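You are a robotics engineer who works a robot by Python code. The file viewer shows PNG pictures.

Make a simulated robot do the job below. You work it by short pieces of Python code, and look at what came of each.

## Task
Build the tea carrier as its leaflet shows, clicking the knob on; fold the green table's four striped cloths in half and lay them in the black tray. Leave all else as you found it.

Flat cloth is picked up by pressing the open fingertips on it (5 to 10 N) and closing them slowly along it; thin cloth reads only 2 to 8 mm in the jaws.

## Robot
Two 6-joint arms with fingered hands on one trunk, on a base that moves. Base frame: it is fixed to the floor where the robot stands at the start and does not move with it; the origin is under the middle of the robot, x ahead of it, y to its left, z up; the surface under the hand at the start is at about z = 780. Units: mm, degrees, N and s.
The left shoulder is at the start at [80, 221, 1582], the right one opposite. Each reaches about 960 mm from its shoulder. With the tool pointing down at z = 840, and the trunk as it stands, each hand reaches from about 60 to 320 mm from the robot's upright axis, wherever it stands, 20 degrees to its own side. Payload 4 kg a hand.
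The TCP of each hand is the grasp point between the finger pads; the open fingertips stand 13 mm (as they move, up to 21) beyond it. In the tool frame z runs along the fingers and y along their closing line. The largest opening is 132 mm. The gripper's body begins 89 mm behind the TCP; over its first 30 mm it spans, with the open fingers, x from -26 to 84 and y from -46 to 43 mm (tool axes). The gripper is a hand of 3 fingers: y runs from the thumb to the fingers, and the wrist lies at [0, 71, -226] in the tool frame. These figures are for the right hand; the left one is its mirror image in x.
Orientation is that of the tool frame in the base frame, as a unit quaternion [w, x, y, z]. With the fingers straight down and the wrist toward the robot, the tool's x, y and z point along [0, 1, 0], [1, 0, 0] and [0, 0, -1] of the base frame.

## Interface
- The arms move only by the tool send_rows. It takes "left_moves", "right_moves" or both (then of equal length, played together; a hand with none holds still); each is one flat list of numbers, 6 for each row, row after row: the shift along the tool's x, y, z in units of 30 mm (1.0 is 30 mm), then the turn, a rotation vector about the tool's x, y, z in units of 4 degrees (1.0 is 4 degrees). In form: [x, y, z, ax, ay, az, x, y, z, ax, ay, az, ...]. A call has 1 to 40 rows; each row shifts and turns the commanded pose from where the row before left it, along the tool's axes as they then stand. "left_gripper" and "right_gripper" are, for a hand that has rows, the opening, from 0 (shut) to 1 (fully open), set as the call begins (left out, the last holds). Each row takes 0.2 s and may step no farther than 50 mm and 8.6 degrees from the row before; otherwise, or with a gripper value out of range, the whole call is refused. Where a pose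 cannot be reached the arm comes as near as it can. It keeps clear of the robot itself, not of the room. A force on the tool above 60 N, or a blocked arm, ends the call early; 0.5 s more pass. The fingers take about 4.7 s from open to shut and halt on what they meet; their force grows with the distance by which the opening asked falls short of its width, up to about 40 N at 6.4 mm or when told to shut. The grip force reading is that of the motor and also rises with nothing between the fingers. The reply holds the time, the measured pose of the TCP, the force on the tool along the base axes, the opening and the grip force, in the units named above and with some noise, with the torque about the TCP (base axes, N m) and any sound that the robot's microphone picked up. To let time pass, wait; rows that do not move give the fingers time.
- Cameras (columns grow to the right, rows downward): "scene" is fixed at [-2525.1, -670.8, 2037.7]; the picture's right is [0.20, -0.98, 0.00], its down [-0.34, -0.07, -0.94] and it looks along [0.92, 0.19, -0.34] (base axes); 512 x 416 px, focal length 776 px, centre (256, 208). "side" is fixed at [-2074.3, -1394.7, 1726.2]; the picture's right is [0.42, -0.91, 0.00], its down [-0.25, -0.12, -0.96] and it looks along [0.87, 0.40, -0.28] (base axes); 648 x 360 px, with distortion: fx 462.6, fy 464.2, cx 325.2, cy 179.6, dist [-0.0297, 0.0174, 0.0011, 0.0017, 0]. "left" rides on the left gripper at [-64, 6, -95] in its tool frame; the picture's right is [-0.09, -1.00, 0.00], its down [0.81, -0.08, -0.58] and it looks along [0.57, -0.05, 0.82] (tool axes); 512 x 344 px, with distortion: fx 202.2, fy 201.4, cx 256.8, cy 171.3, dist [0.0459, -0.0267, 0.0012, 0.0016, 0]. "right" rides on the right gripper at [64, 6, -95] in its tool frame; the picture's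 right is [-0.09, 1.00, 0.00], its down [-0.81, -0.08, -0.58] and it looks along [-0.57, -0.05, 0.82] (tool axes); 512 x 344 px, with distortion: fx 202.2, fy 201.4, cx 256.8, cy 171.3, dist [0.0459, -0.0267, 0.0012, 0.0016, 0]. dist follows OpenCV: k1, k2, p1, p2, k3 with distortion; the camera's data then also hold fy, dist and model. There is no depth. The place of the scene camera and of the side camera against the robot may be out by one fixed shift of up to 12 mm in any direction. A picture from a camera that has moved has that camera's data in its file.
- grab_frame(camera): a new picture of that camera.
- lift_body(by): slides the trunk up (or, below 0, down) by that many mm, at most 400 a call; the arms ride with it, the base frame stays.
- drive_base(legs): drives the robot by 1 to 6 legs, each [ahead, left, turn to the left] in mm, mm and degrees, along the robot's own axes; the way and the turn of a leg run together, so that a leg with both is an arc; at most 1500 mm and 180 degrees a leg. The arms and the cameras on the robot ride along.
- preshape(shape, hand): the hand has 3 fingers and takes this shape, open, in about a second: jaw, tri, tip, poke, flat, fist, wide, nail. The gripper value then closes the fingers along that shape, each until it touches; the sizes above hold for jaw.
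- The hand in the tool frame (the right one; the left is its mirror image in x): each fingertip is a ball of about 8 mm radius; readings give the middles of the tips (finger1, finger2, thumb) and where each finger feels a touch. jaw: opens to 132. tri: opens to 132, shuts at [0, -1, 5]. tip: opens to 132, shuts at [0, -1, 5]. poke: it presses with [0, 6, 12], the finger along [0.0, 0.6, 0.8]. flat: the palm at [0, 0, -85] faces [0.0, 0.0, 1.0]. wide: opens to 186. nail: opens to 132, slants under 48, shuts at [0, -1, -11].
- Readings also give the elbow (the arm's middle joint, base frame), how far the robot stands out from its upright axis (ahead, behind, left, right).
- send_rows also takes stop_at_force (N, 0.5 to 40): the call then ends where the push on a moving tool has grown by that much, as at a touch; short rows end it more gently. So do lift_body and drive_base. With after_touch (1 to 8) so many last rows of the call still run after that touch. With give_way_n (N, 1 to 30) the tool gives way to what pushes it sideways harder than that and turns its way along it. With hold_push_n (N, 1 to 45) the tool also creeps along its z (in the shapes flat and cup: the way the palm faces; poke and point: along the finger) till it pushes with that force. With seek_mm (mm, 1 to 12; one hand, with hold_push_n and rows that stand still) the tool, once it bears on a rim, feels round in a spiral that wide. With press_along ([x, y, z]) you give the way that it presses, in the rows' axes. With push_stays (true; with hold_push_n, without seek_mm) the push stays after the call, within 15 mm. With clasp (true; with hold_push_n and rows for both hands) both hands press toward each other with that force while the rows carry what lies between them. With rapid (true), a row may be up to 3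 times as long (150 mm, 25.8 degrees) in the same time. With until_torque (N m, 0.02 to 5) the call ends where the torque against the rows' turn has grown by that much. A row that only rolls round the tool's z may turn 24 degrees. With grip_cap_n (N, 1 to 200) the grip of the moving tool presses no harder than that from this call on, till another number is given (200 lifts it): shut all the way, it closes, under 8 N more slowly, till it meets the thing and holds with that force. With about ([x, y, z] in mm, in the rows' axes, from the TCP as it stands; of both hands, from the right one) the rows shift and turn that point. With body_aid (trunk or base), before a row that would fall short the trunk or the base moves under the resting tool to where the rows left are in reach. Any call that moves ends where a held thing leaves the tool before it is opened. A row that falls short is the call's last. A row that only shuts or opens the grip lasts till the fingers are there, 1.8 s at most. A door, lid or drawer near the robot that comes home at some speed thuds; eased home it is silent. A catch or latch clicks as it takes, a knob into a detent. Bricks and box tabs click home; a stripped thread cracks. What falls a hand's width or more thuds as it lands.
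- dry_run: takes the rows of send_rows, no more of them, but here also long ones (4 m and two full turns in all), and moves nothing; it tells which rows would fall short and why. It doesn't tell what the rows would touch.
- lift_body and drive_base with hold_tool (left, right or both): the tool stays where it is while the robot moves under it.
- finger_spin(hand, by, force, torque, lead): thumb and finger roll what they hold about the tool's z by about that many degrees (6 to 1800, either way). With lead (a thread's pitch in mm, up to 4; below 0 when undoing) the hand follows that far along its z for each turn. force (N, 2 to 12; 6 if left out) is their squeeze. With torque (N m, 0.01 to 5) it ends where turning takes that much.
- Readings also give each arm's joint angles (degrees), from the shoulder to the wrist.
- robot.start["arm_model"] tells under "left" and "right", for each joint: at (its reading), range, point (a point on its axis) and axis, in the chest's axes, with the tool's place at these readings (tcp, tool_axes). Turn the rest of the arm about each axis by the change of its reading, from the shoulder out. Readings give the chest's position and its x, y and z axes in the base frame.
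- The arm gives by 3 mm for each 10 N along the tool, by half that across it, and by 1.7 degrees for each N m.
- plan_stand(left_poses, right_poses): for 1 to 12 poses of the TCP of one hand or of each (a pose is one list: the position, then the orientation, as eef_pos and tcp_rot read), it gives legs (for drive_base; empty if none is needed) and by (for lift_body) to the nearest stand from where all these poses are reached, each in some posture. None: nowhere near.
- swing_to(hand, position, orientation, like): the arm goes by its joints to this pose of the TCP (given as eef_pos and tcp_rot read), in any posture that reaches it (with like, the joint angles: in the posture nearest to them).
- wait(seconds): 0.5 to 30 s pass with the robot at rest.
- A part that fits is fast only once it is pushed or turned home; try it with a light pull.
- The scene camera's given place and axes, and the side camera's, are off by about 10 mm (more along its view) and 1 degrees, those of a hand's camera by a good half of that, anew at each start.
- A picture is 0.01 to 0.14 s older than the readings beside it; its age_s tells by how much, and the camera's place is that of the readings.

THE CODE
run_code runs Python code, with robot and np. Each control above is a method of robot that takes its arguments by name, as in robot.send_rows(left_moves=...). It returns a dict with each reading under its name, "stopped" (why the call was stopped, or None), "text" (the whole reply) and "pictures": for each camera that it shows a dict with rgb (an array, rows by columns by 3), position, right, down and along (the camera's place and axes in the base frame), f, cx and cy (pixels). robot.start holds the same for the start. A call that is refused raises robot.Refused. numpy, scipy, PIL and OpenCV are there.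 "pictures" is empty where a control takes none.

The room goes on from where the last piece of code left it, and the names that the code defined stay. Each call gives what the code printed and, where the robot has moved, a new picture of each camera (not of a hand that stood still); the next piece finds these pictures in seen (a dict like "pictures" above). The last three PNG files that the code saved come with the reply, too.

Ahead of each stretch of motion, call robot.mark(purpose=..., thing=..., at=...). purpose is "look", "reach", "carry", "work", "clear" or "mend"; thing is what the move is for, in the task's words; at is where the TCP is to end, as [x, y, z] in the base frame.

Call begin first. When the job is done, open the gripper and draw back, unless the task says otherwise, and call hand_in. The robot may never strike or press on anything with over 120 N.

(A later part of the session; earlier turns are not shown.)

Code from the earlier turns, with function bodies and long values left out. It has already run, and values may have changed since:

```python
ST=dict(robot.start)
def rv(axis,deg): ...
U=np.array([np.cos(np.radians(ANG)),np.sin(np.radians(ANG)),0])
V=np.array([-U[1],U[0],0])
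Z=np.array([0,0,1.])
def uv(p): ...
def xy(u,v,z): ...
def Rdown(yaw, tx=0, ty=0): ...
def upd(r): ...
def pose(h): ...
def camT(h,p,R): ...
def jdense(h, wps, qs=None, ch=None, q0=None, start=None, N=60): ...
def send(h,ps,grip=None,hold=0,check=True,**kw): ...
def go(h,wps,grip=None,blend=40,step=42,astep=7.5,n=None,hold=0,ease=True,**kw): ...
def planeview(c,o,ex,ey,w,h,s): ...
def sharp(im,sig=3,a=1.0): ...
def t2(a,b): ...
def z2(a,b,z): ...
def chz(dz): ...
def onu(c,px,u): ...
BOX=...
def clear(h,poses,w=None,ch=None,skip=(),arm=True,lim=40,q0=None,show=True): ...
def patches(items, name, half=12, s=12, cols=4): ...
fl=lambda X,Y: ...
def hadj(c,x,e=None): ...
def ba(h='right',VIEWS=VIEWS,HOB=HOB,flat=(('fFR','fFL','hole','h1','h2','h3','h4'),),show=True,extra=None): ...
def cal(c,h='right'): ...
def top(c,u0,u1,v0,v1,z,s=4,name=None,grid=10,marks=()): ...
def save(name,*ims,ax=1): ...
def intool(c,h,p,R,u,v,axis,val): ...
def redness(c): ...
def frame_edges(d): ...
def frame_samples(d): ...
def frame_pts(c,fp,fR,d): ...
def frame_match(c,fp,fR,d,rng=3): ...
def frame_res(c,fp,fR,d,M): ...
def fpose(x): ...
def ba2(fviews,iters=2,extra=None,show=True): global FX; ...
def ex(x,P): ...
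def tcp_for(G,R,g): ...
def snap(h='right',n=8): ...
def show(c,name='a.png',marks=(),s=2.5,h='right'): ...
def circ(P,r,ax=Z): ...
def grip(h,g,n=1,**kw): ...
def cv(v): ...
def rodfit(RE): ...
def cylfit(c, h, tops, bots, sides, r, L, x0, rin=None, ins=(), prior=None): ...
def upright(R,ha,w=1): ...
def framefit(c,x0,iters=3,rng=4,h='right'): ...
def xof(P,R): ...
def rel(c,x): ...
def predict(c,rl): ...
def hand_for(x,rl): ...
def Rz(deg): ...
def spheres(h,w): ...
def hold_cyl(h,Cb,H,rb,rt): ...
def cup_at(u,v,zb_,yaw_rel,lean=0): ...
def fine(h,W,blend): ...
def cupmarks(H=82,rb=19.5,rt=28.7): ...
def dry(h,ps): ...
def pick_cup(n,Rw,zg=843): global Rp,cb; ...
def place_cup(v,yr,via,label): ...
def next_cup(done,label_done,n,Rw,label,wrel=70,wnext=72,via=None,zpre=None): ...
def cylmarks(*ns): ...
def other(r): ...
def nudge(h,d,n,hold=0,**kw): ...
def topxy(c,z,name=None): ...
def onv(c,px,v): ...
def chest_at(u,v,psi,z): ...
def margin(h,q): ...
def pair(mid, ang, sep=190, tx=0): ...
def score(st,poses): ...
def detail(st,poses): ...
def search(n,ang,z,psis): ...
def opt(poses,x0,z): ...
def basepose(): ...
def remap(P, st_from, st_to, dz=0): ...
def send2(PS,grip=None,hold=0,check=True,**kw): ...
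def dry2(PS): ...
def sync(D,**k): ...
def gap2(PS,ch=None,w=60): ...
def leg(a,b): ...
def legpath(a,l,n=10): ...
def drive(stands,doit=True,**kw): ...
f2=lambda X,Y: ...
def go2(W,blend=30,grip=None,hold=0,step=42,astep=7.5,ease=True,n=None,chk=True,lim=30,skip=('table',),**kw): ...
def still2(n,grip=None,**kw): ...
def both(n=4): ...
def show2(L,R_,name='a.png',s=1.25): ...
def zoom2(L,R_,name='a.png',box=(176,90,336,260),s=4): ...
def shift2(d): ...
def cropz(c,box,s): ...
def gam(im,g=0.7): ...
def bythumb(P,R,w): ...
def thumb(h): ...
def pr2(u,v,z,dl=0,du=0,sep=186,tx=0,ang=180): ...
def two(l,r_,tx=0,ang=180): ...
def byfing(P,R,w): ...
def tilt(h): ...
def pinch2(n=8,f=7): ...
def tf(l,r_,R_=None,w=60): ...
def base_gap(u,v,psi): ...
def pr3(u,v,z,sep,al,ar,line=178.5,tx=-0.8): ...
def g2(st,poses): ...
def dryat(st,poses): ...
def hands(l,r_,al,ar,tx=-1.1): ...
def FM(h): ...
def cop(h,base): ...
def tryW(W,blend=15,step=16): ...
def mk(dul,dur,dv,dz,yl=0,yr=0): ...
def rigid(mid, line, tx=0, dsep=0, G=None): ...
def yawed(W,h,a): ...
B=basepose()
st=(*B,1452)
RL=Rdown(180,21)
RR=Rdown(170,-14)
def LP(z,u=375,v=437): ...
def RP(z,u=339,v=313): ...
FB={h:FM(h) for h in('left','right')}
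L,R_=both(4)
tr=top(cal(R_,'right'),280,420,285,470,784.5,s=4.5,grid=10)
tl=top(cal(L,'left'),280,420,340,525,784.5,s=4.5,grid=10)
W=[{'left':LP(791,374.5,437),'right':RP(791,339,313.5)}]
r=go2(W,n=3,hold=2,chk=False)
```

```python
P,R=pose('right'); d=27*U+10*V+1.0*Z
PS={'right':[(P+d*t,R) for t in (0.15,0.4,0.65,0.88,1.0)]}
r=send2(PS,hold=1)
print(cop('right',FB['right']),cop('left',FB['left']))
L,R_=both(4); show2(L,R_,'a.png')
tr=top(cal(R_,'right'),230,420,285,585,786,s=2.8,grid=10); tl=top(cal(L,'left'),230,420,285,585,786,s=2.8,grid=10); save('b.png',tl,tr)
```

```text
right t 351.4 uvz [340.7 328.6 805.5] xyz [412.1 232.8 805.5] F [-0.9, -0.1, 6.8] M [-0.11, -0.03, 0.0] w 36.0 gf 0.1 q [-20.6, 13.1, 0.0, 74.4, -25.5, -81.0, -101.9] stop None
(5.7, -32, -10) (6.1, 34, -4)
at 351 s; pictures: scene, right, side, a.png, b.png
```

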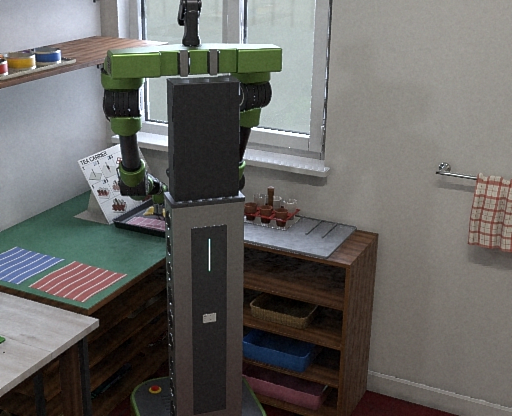

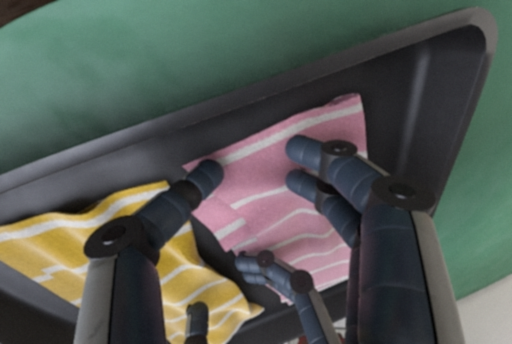

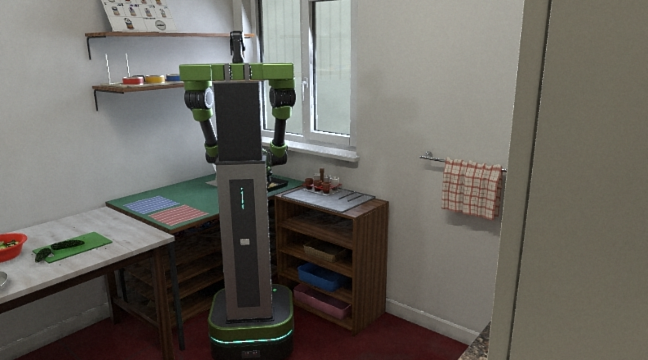

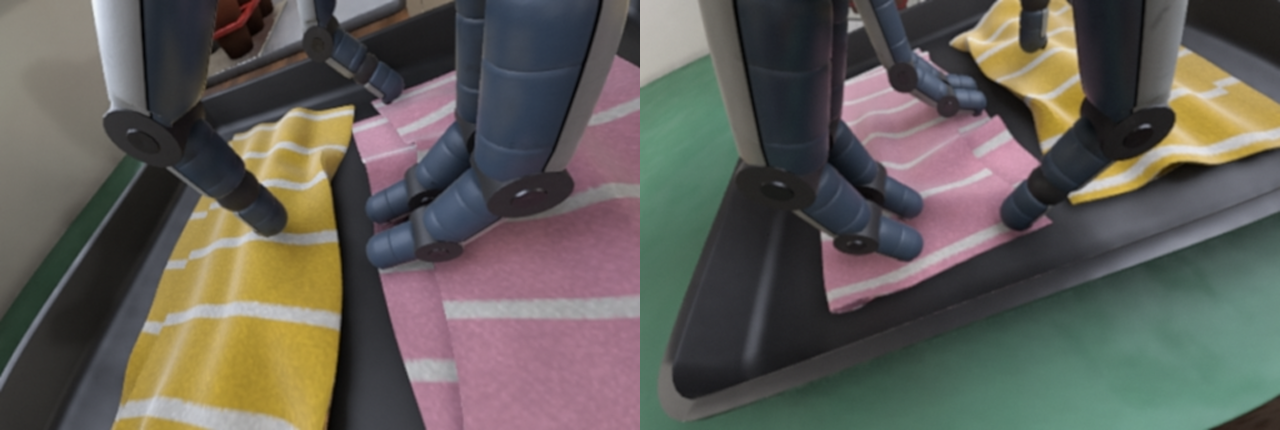

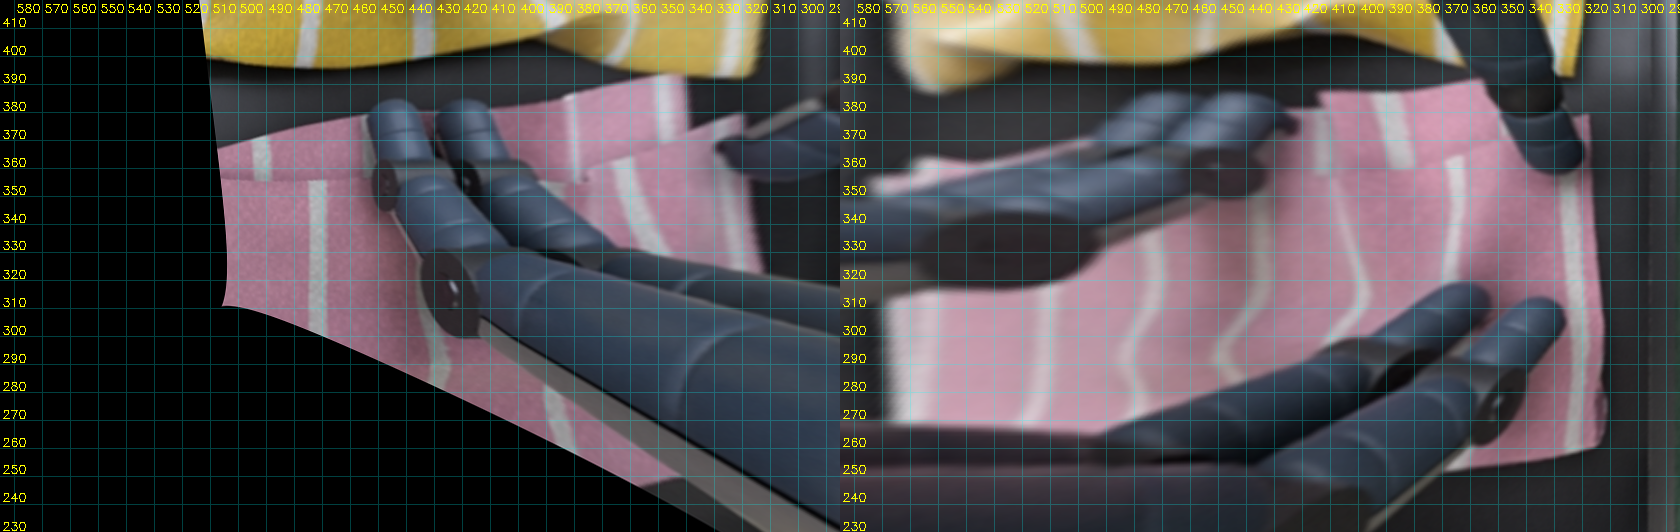

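```python
P,R=pose('right'); d=6*U-9*V
PS={'right':[(P+d*t,R) for t in (0.35,0.75,1.0)]}
r=send2(PS,hold=1)
S=shift2(22*Z)
W=[S,{'left':(xy(330,520,895),Rdown(180,4)),'right':(xy(315,345,895),Rdown(178,0))}]
print(tryW(W,blend=12))
robot.mark(purpose='clear',thing='pink striped cloth',at=[float(x) for x in W[-1]['right'][0]])
r=go2(W,blend=12,step=24,lim=20,chk=False)
L,R_=both(4); show2(L,R_,'a.png')
tl=top(cal(L,'left'),200,560,270,620,786,s=1.8,grid=20); tr=top(cal(R_,'right'),200,560,270,620,786,s=1.8,grid=20); save('b.png',tl,tr)
```

```text
right t 352.9 uvz [348.1 320.5 805.8] xyz [417.3 223.1 805.8] F [1.2, 1.6, 7.3] M [-0.2, -0.05, 0.05] w 36.0 gf 0.0 q [-19.4, 12.2, 0.0, 75.7, -25.4, -80.6, -103.1] stop None
(28, 'ok')
left t 355.0 uvz [329.  519.6 892.7] xyz [448.6 420.7 892.7] F [0.1, -0.4, 0.1] M [0.08, -0.01, 0.02] w 36.7 gf 0.0 q [-9.6, 21.0, 0.0, 75.3, 27.3, -61.0, 139.1] stop None
right t 355.0 uvz [314.8 344.2 892.1] xyz [391.  254.4 892.1] F [0.2, 0.2, 0.1] M [-0.05, 0.04, 0.0] w 36.0 gf 0.0 q [-30.9, 10.8, 0.0, 90.4, -38.5, -91.1, -106.4] stop None
at 355 s; pictures: scene, right, left, side, a.png, b.png
```

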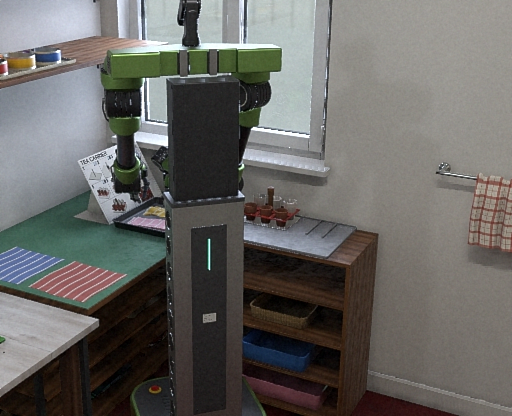

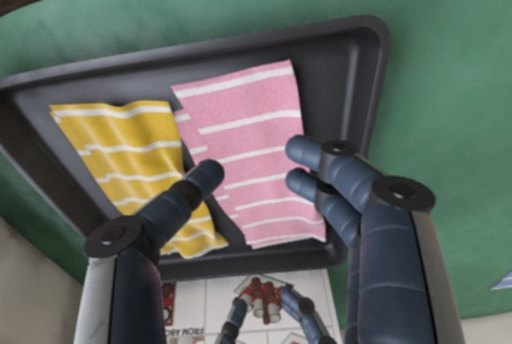

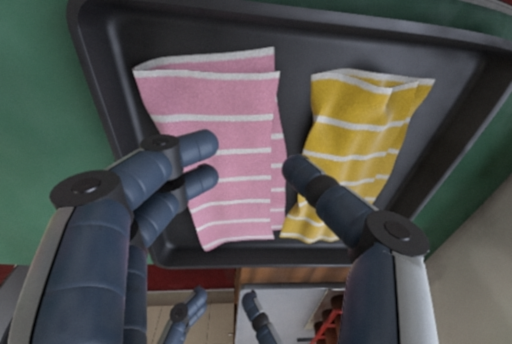

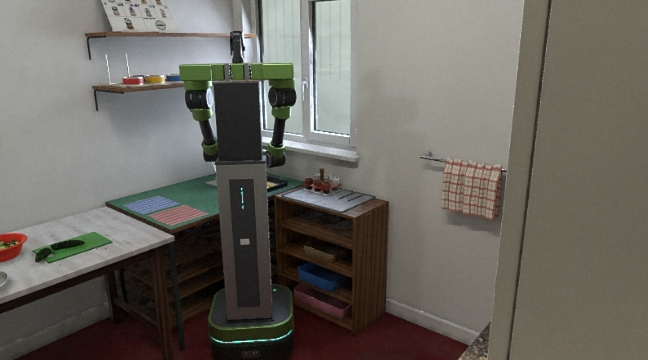

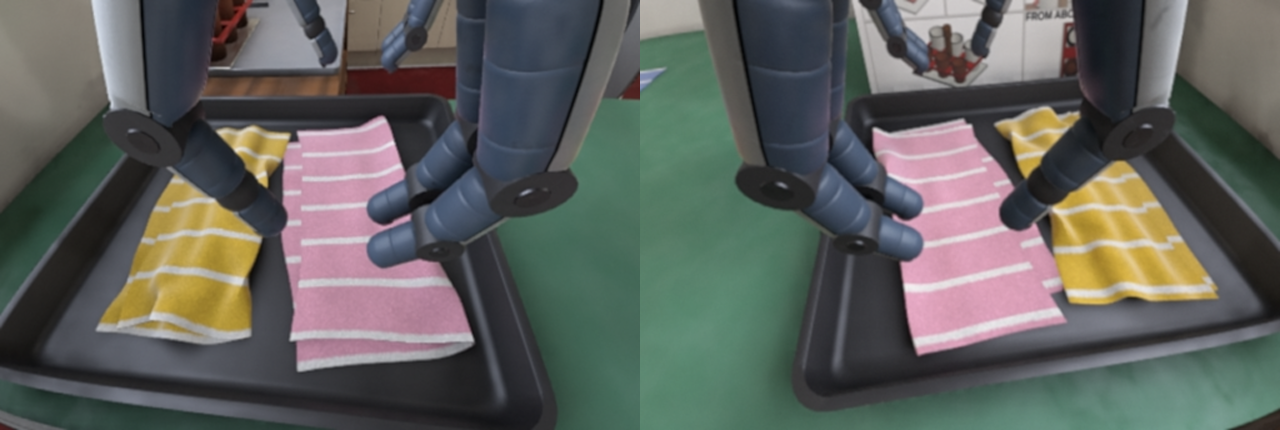

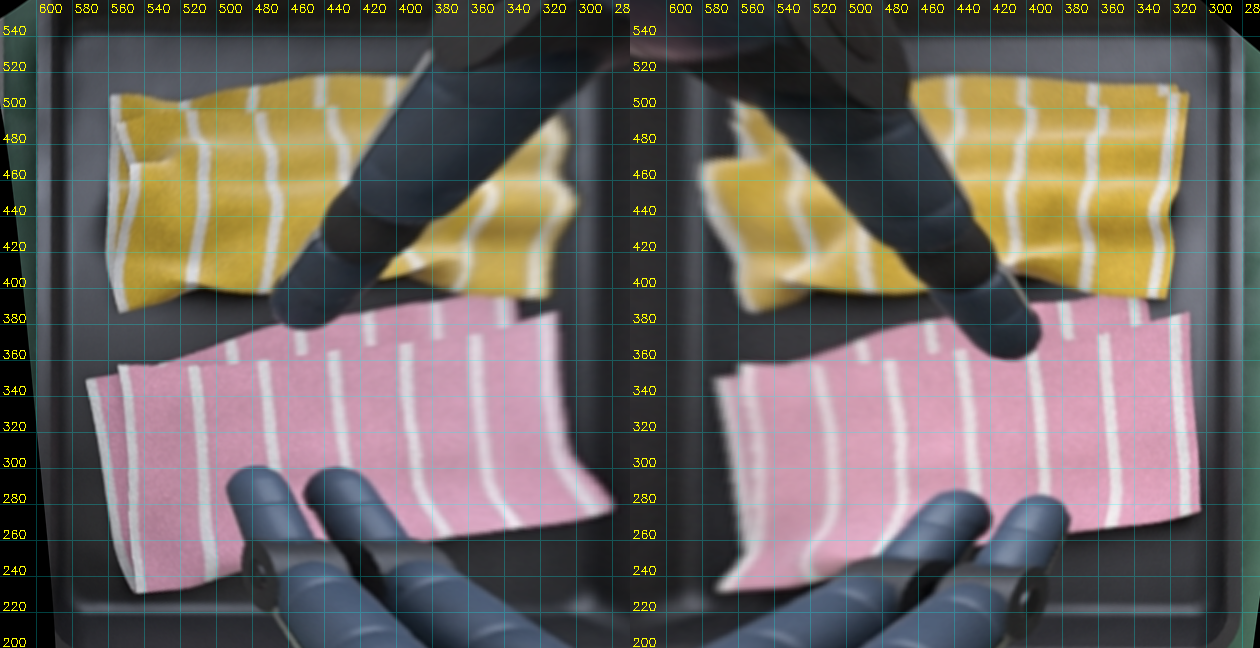

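```python
def redposes(al,ar,mid=(-262,394),sep=195,ang=268.5):
    out=[]
    for dv,z in((0,850),(0,795),(-40,795),(-45,930)):
        W=pair(xy(mid[0],mid[1]+dv,z),ang,sep,-1.1); W=yawed(W,'left',al); W=yawed(W,'right',ar); out.append(W)
    return out
for al,ar in((0,0),(0,8),(8,0),(-8,0),(0,-8)):
    P=redposes(al,ar)
    for x0 in([30,20,100],[-20,0,110]):
        x,s=opt(P,np.array(x0,float),1452); st=(*x,1452)
        print(al,ar,x.round(),round(s,1),'gap',round(base_gap(*x)),'g2',g2(st,P),dryat(st,P))
```

```text
0 0 [ 18.   6. 108.] 20.2 gap 35 g2 88 ok
0 0 [ 17.  13. 110.] 19.8 gap 36 g2 88 ok
0 8 [ 18.  10. 109.] 20.2 gap 35 g2 97 ok
0 8 [ 17.  27. 113.] 20.2 gap 36 g2 97 ok
8 0 [ 18. -82.  77.] 18.3 gap 35 g2 68 ok
8 0 [ 18.  23. 102.] 14.5 gap 35 g2 77 ok
-8 0 [ 13. -32. 115.] 22.0 gap 40 g2 97 ok
-8 0 [  7. -40. 118.] 22.0 gap 43 g2 97 ok
0 -8 [ 16. -20. 102.] 20.1 gap 37 g2 80 ok
0 -8 [ 18. -29. 100.] 20.6 gap 35 g2 79 ok
at 355 s; pictures: scene, side
```

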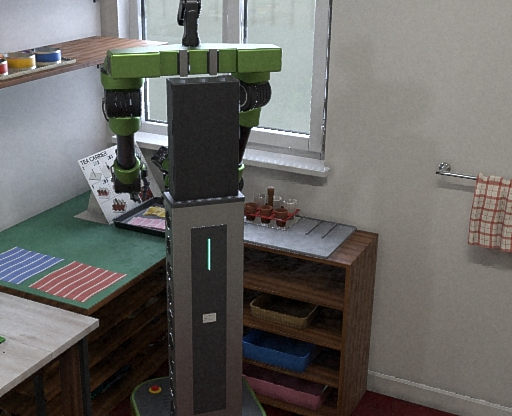

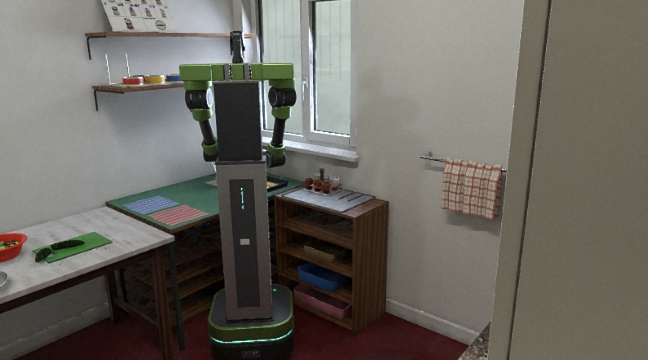

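```python
P=redposes(0,0)
for x in([-12,12,100],[-12,12,108],[-12,0,105],[0,5,105],[-40,0,108],[-12,12,115]):
    st=(*x,1452); print(x,round(score(st,P),1),'gap',round(base_gap(*x)),'g2',g2(st,P),dryat(st,P))
detail((-5,8,107,1452),P)
print(BOX.keys())
```

```text
[-12, 12, 100] 13.1 gap 65 g2 89 ok
[-12, 12, 108] 16.0 gap 65 g2 93 ok
[-12, 0, 105] 16.1 gap 65 g2 93 ok
[0, 5, 105] 17.7 gap 53 g2 90 ok
[-40, 0, 108] 10.3 gap 93 g2 97 ok
[-12, 12, 115] 14.2 gap 65 g2 94 ok
   right [-164.5  391.4  850. ] [ -46.    2.   94.  -35.  -79. -114.] 0
   right [-164.5  391.4  795. ] [ -46.    2.   84.  -36.  -72. -109.] 0
   right [-164.5  351.4  795. ] [ -51.   -0.   87.  -37.  -75. -104.] 0
   right [-164.5  346.4  930. ] [ -52.    0.  110.  -36.  -94. -117.] 0
   left [-359.5  396.6  850. ] [  4.  -7. 103.  16. -61. 154.] 0
   left [-359.5  396.6  795. ] [  4.  -6.  94.  18. -52. 151.] 0
   left [-359.5  356.6  795. ] [  7. -12.  99.  20. -53. 147.] 0
   left [-359.5  351.6  930. ] [  7. -12. 121.  16. -74. 155.] 0
dict_keys(['wall', 'sill', 'shelf', 'table', 'leaf', 'leaf2', 'leaf3', 'frame', 'wshelf', 'lwall', 'wtable', 'rimN', 'rimF', 'rimR', 'rimL'])
at 355 s; pictures: scene, side
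```

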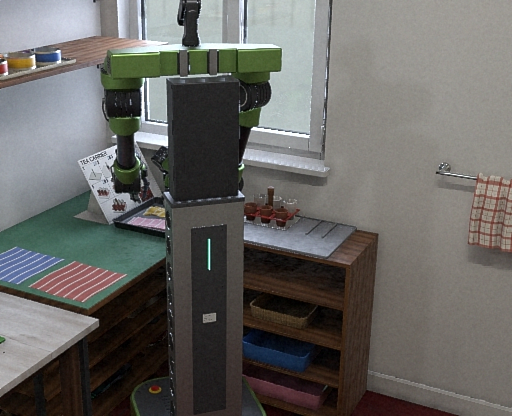

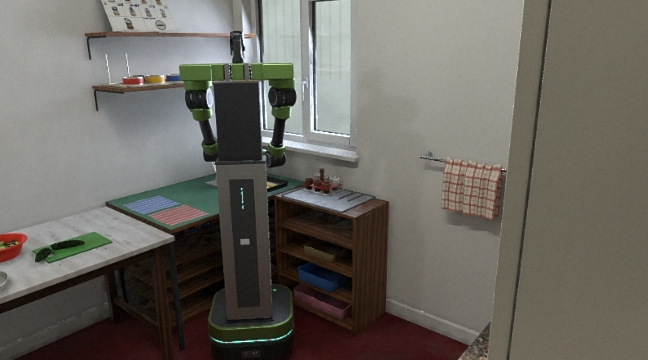

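```python
SR=(-5,8,106); B=basepose()
H=pair(xy(-262,392,905),268.5,195,-1.1)
W=[{h:remap(H[h],SR,B) for h in H}]
print({h:uv(W[0][h][0]) for h in H}); print(tryW(W,step=36))
robot.mark(purpose='reach',thing='red striped cloth',at=[float(x) for x in H['right'][0]])
r=go2(W,step=40,grip=63/132,lim=40)
print(r['stopped'])
drive([SR])
L,R_=both(4); show2(L,R_,'a.png')
tl=top(cal(L,'left'),-420,-100,240,560,781.5,s=2,grid=20); tr=top(cal(R_,'right'),-420,-100,240,560,781.5,s=2,grid=20); save('b.png',tl,tr)
```

```text
{'left': array([ 92.4, 507.9, 905. ]), 'right': array([181.5, 334.4, 905. ])}
(63, 'ok')
n 8 ikerr 0.0 {} ('qmin', array([ -9.,  -7.,  78.,  15., -70., 141.]), 'qmax', array([  5.,  19., 113.,  26., -62., 157.]))
n 8 ikerr 0.0 {} ('qmin', array([ -47.,    3.,   91.,  -38.,  -90., -120.]), 'qmax', array([ -32.,   10.,  103.,  -34.,  -87., -108.]))
left t 357.2 uvz [ 92.9 509.1 905.4] xyz [217.4 469.6 905.4] F [0.2, 0.5, -0.3] M [-0.07, 0.02, -0.01] w 62.2 gf 0.1 q [5.6, -7.1, 0.0, 113.2, 15.3, -69.8, 156.3] stop None
right t 357.2 uvz [181.2 334.  904.3] xyz [259.1 278.  904.3] F [0.9, 0.5, 0.7] M [-0.1, 0.19, -0.01] w 61.9 gf 0.1 q [-46.9, 2.6, 0.0, 102.6, -34.6, -87.0, -119.5] stop None
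None
legs [[15.6, -73.4, 61.3]] base gap 58
n 10 ikerr 0 {} 
n 10 ikerr 0 {} 
base [ -8.2   6.4 106.1] ['stops so far: 1']
left t 360.2 uvz [-360.5  399.2  905.2] xyz [-249.1  476.8  905.2] F [0.1, -0.3, 0.4] M [0.05, 0.04, 0.01] w 62.2 gf 0.1 q [5.5, -7.2, 0.0, 113.2, 15.2, -69.8, 156.3] stop None
right t 360.2 uvz [-165.1  391.6  904.3] xyz [-61.8 420.5 904.3] F [-0.9, 0.3, 0.5] M [-0.08, -0.15, -0.03] w 61.9 gf 0.2 q [-46.9, 2.6, 0.0, 102.6, -34.6, -87.0, -119.4] stop None
at 360 s; pictures: scene, right, left, side, a.png, b.png
```

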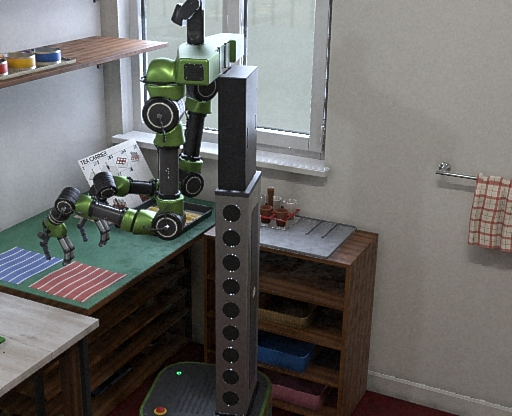

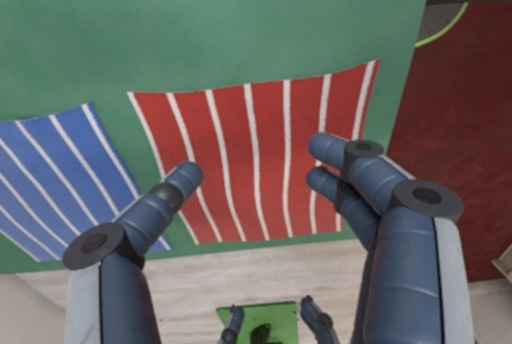

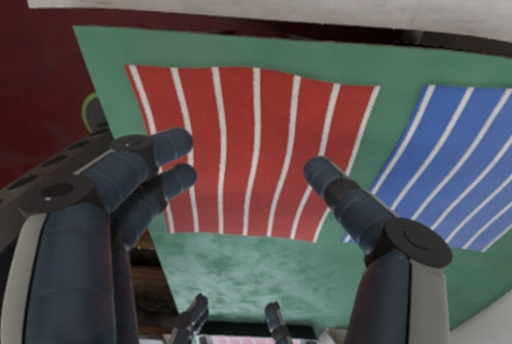

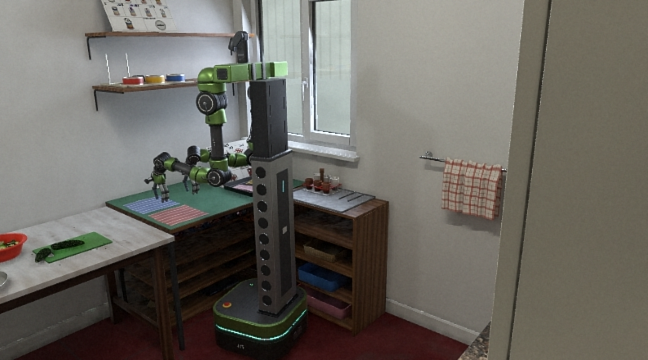

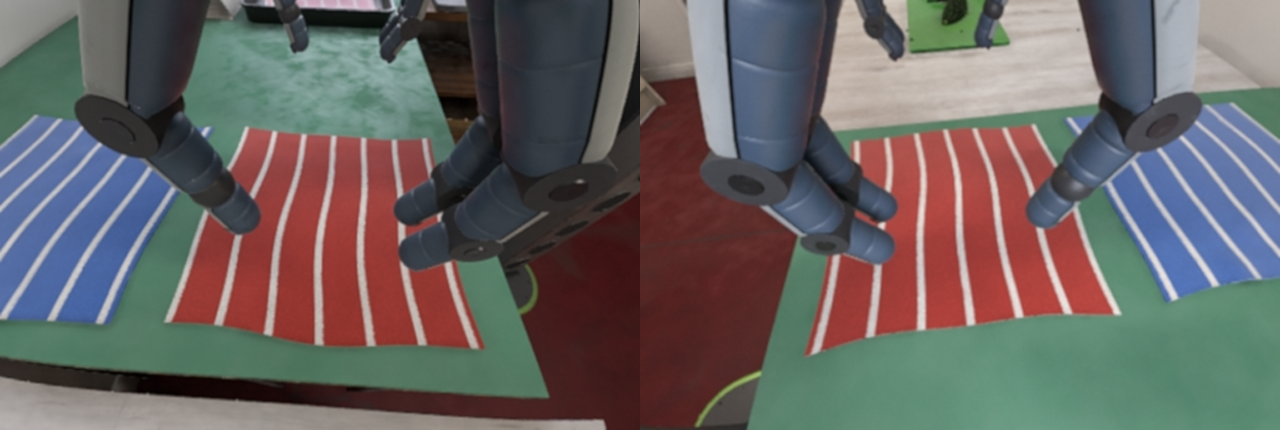

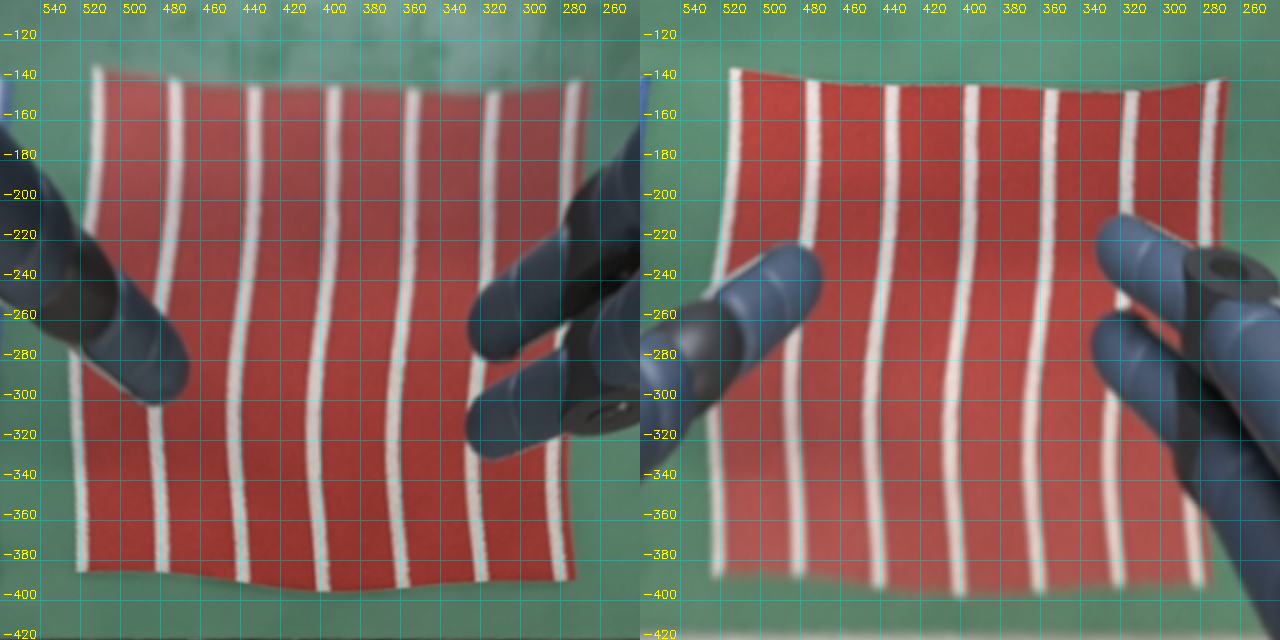

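```python
W=[hands((-366,398.5,799),(-171,391.5,799),268,268)]
robot.mark(purpose='reach',thing='red striped cloth',at=[float(x) for x in W[0]['right'][0]])
r=go2(W,step=26,hold=2)
FB={h:FM(h) for h in('left','right')}
print(tilt('left'),tilt('right'))
r=still2(6,hold_push_n=9)
for h in('left','right'): print(h,cop(h,FB[h]))
L,R_=both(4); show2(L,R_,'a.png')
tl=top(cal(L,'left'),-420,-100,240,560,781.5,s=2,grid=20); tr=top(cal(R_,'right'),-420,-100,240,560,781.5,s=2,grid=20); save('b.png',tl,tr)
```

```text
n 6 ikerr 0.0 {} ('qmin', array([  5.,  -7.,  95.,  15., -68., 150.]), 'qmax', array([  6.,  -7., 111.,  18., -53., 156.]))
n 6 ikerr 0.0 {} ('qmin', array([ -47.,    2.,   84.,  -36.,  -85., -119.]), 'qmax', array([ -46.,    3.,  101.,  -34.,  -72., -109.]))
left t 362.0 uvz [-365.9  399.   799.3] xyz [-254.3  477.9  799.3] F [0.2, -0.7, 0.6] M [0.11, 0.05, 0.04] w 62.2 gf 0.0 q [6.5, -7.1, 0.0, 95.4, 18.6, -53.1, 149.4] stop None
right t 362.0 uvz [-170.7  391.3  799. ] xyz [-67.3 421.6 799. ] F [-0.5, 0.8, 1.3] M [-0.18, -0.09, 0.0] w 61.9 gf 0.0 q [-47.2, 3.1, 0.0, 84.4, -36.5, -72.4, -108.4] stop None
(-0.94, -0.1) (-1.17, -0.06)
left t 363.8 uvz [-366.1  399.   794.5] xyz [-254.5  477.9  794.5] F [0.4, -0.9, 9.9] M [-0.15, 0.17, 0.03] w 62.2 gf 0.0 q [6.5, -6.9, 0.0, 94.2, 18.8, -52.2, 148.9] stop None
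    ['left_touch: [-, -, [1.9, -43.9, 14.0]]']
right t 363.8 uvz [-170.5  391.4  794.9] xyz [-67.1 421.6 794.9] F [1.7, -0.5, 10.1] M [0.1, -0.19, -0.02] w 62.2 gf 0.1 q [-47.4, 3.4, 0.0, 83.1, -37.2, -71.8, -107.6] stop None
    ['left_touch: [-, -, [1.9, -43.9, 14.0]]']
['stops so far: 1']
left (9.3, 30, -5)
right (8.8, -35, -2)
at 364 s; pictures: scene, right, left, side, a.png, b.png
```

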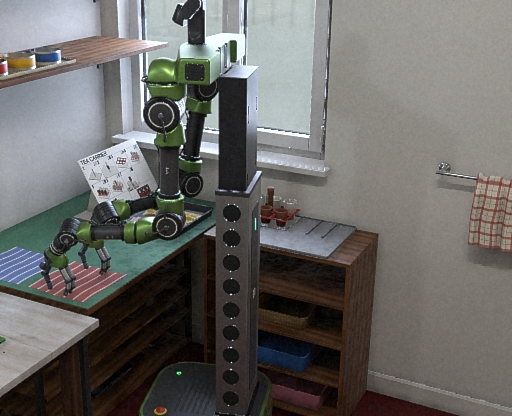

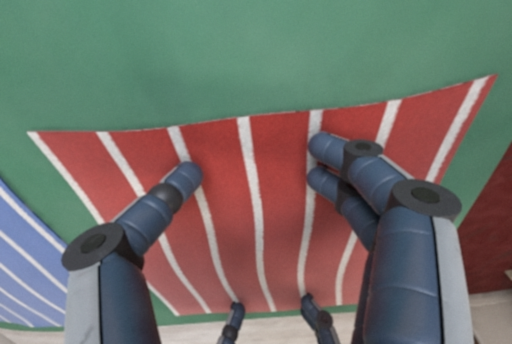

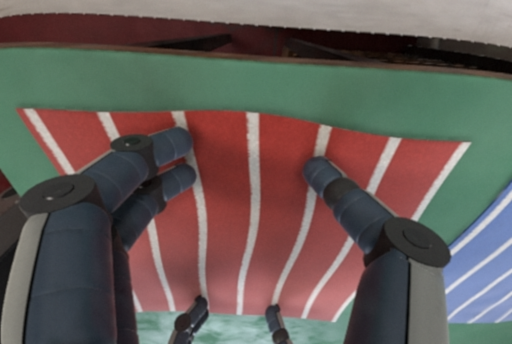

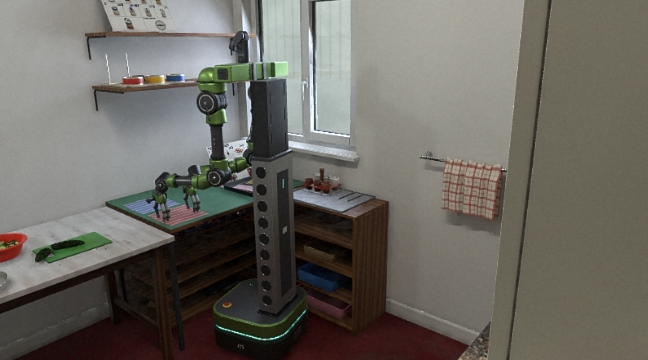

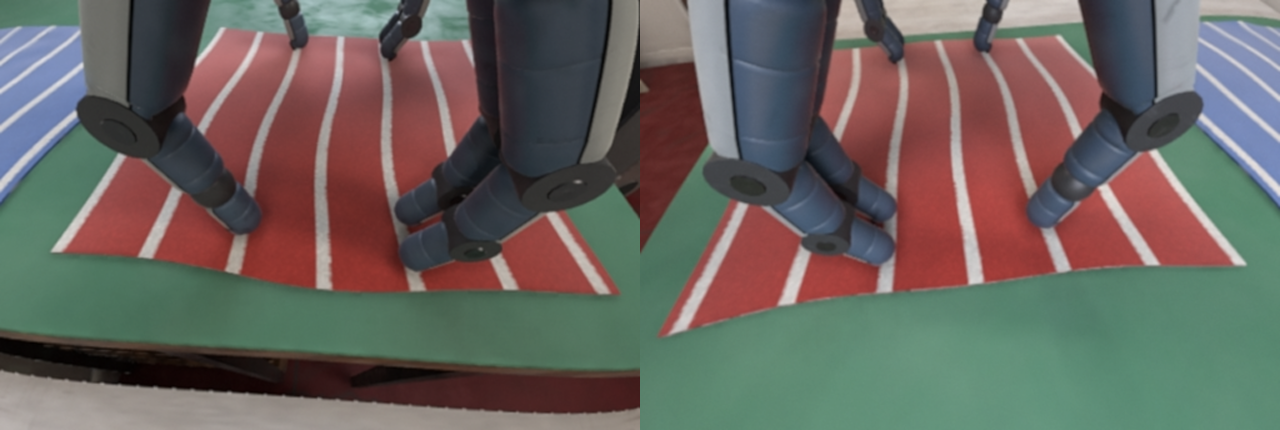

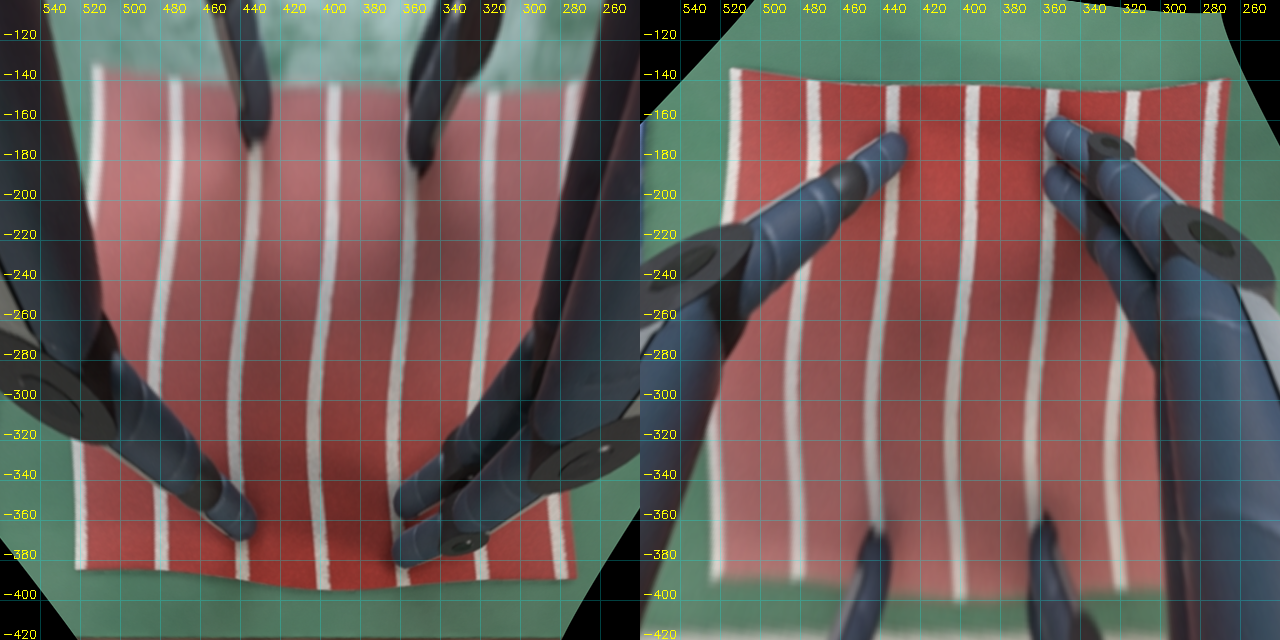

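```python
def gather(shift,n,dt,cap=9,f=8,hold=2):
    PS={}
    for h in('left','right'):
        P,R=pose(h); y=R[:,1].copy(); y[2]=0; y/=np.linalg.norm(y); s=shift[h] if isinstance(shift,dict) else shift
        ax=np.cross(Z,y)   # a turn about this axis by +a lowers the fingers' side
        PS[h]=[(P+y*s*(i+1)/n,rv(ax,dt[h]*min(1,(i+1)/2))@R) for i in range(n)]
    return send2(PS,grip=0,hold=hold,hold_push_n=f,grip_cap_n=cap)
y=pose('left')[1][:,1]; ax=np.cross(Z,y); print('check',(rv(ax,5)@y)[2])
robot.mark(purpose='work',thing='red striped cloth: pinch the midline',at=[float(x) for x in xy(-172,361,795)])
r=gather(30,11,{'left':-0.4,'right':0.5})
print(r['stopped'],tilt('left'),tilt('right'))
for h in('left','right'): print(h,cop(h,FB[h]))
L,R_=both(4); show2(L,R_,'a.png')
tl=top(cal(L,'left'),-420,-100,220,540,781.5,s=2,grid=20); tr=top(cal(R_,'right'),-420,-100,220,540,781.5,s=2,grid=20); save('b.png',tl,tr)
```

```text
check -0.07249321473404995
left t 367.1 uvz [-367.1  367.3  795.3] xyz [-263.4  447.5  795.3] F [-1.1, -4.8, 10.9] M [-0.07, 0.19, 0.06] w 38.4 gf 5.8 q [8.7, -10.9, 0.0, 98.2, 19.9, -53.3, 146.7] stop None
right t 367.1 uvz [-171.8  359.6  794.7] xyz [-76.3 391.2 794.7] F [-1.8, -1.5, 3.6] M [-0.04, -0.12, -0.01] w 31.6 gf 9.1 q [-51.6, 1.6, 0.0, 85.2, -37.9, -74.6, -104.2] stop None
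None (-1.3, -0.16) (-0.7, -0.01)
left (10.3, 15, -8)
right (2.3, -77, -2)
at 369 s; pictures: scene, right, left, side, a.png, b.png
```

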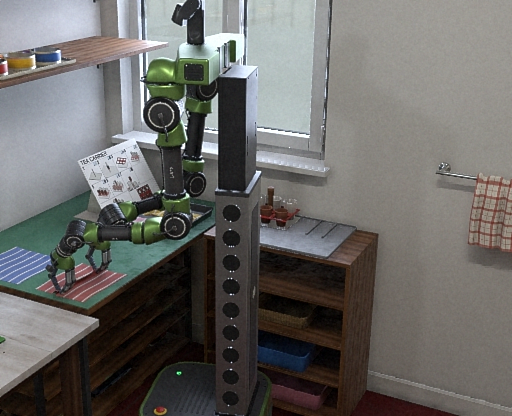

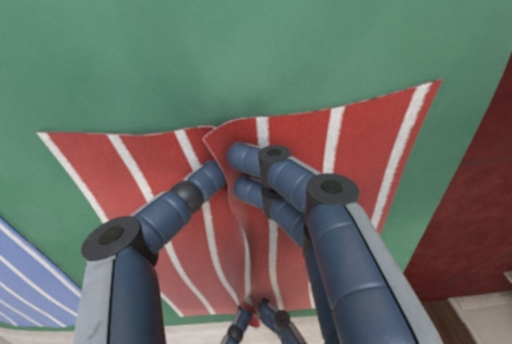

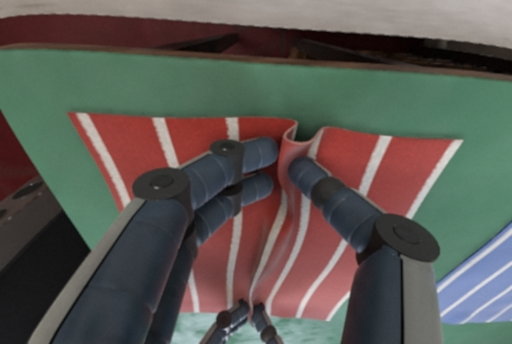

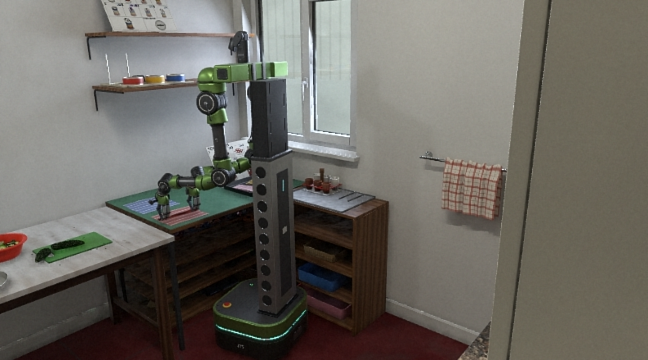

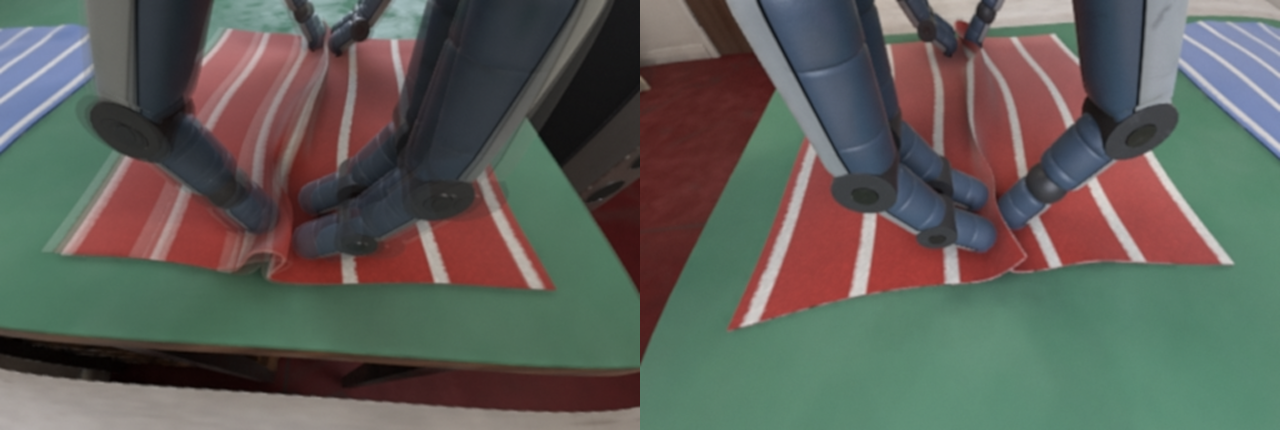

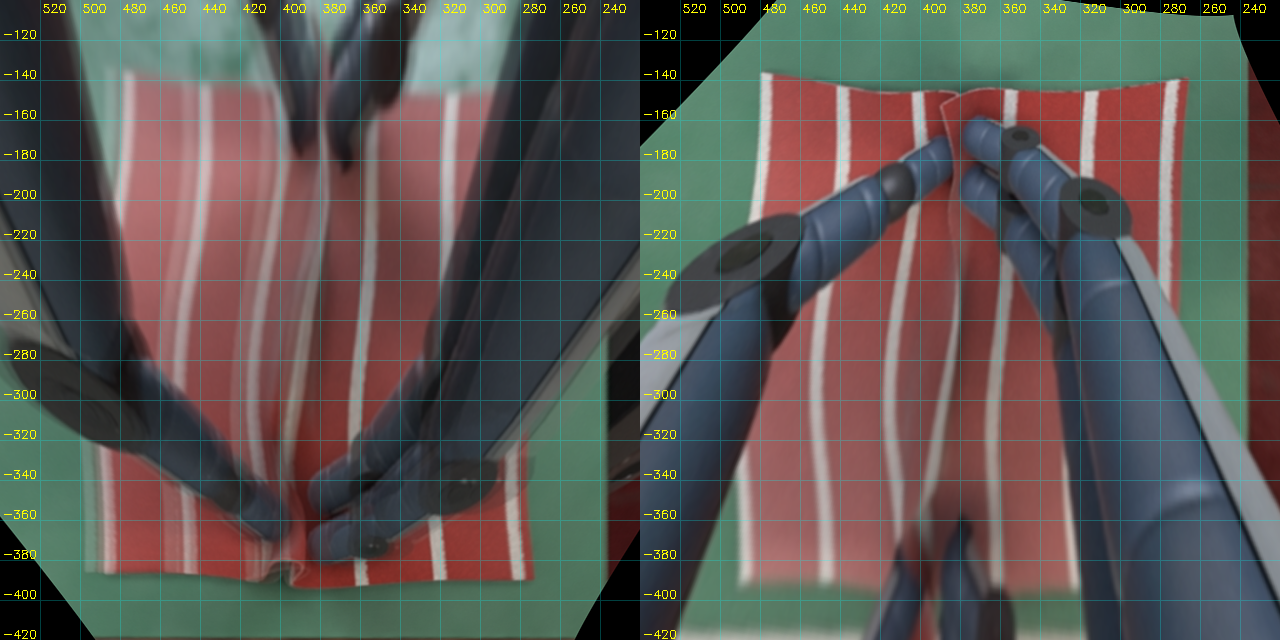

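```python
L,R_=both(4); show2(L,R_,'a.png')
tl=top(cal(L,'left'),-420,-300,250,520,781.5,s=3,grid=10); tr=top(cal(R_,'right'),-240,-120,250,520,781.5,s=3,grid=10); save('b.png',tl,tr)
save('c.png',cropz(L,(220,100,380,240),5)[::-1,::-1],cropz(R_,(150,100,310,240),5)[::-1,::-1])
print([k for k in ST if 'left' in k]); print(ST['text'] if 'text' in ST else '')
```

```text
['left_eef_pos', 'left_tcp_rot', 'left_contact_force', 'left_moment', 'left_grip_width', 'left_gripper_force', 'left_shape', 'left_fingertips', 'left_joint angles', 'left_elbow', 'trunk travel left (down, up)', 'left hand out of reach, approached as far as the arm can', "left joints allow a turn about the tool's z of", 'left_mean force', 'left_touch', 'stopped in row 5 (left hand)']
time: 367.1
left_eef_pos: [-263.4, 447.5, 795.3]
left_tcp_rot: [0.011, 0.99, -0.143, -0.003]
left_contact_force: [-1.1, -4.8, 10.9]
left_mean force: [-1.24, -1.09, 8.64]
left_moment: [-0.07, 0.19, 0.06]
left_grip_width: 38.4
left_gripper_force: 5.8
left_shape: jaw
left_fingertips: [[-11.8, 9.2, 7.0], [12.3, 7.5, 4.8], [-0.4, -48.9, 4.2]]
left_joint angles: [8.7, -10.9, 0.0, 98.2, 19.9, -53.3, 146.7]
left_elbow: [-223.0, 50.0, 1076.0]
right_eef_pos: [-76.3, 391.2, 794.7]
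right_tcp_rot: [0.006, 0.99, -0.144, -0.001]
right_contact_force: [-1.8, -1.5, 3.6]
right_mean force: [-0.34, -2.24, 8.4]
right_moment: [-0.04, -0.12, -0.01]
right_grip_width: 31.6
right_gripper_force: 9.1
right_shape: jaw
right_fingertips: [[11.8, 7.8, 5.0], [-12.4, 5.5, 3.8], [-0.3, -41.2, 3.7]]
right_joint angles: [-51.6, 1.6, 0.0, 85.2, -37.9, -74.6, -104.2]
right_elbow: [175.0, 121.0, 1078.0]
left joints allow a turn about the tool's z of: [110.0, -10.0]
right joints allow a turn about the tool's z of: [80.0, -50.0]
trunk travel left (down, up): [-704.0, 136.0]
robot x, y, heading: [-6.3, 8.0, 91.6]
stands out: [520.0, 290.0, 340.0, 320.0]
chest position: [-6.7, 6.7, 1451.8]
chest axes: [[-0.0205, 0.9998, 0.0006], [-0.9998, -0.0205, -0.0004], [-0.0004, -0.0006, 1.0]]
stops so far: 1
at 369 s; pictures: a.png, b.png, c.png
```

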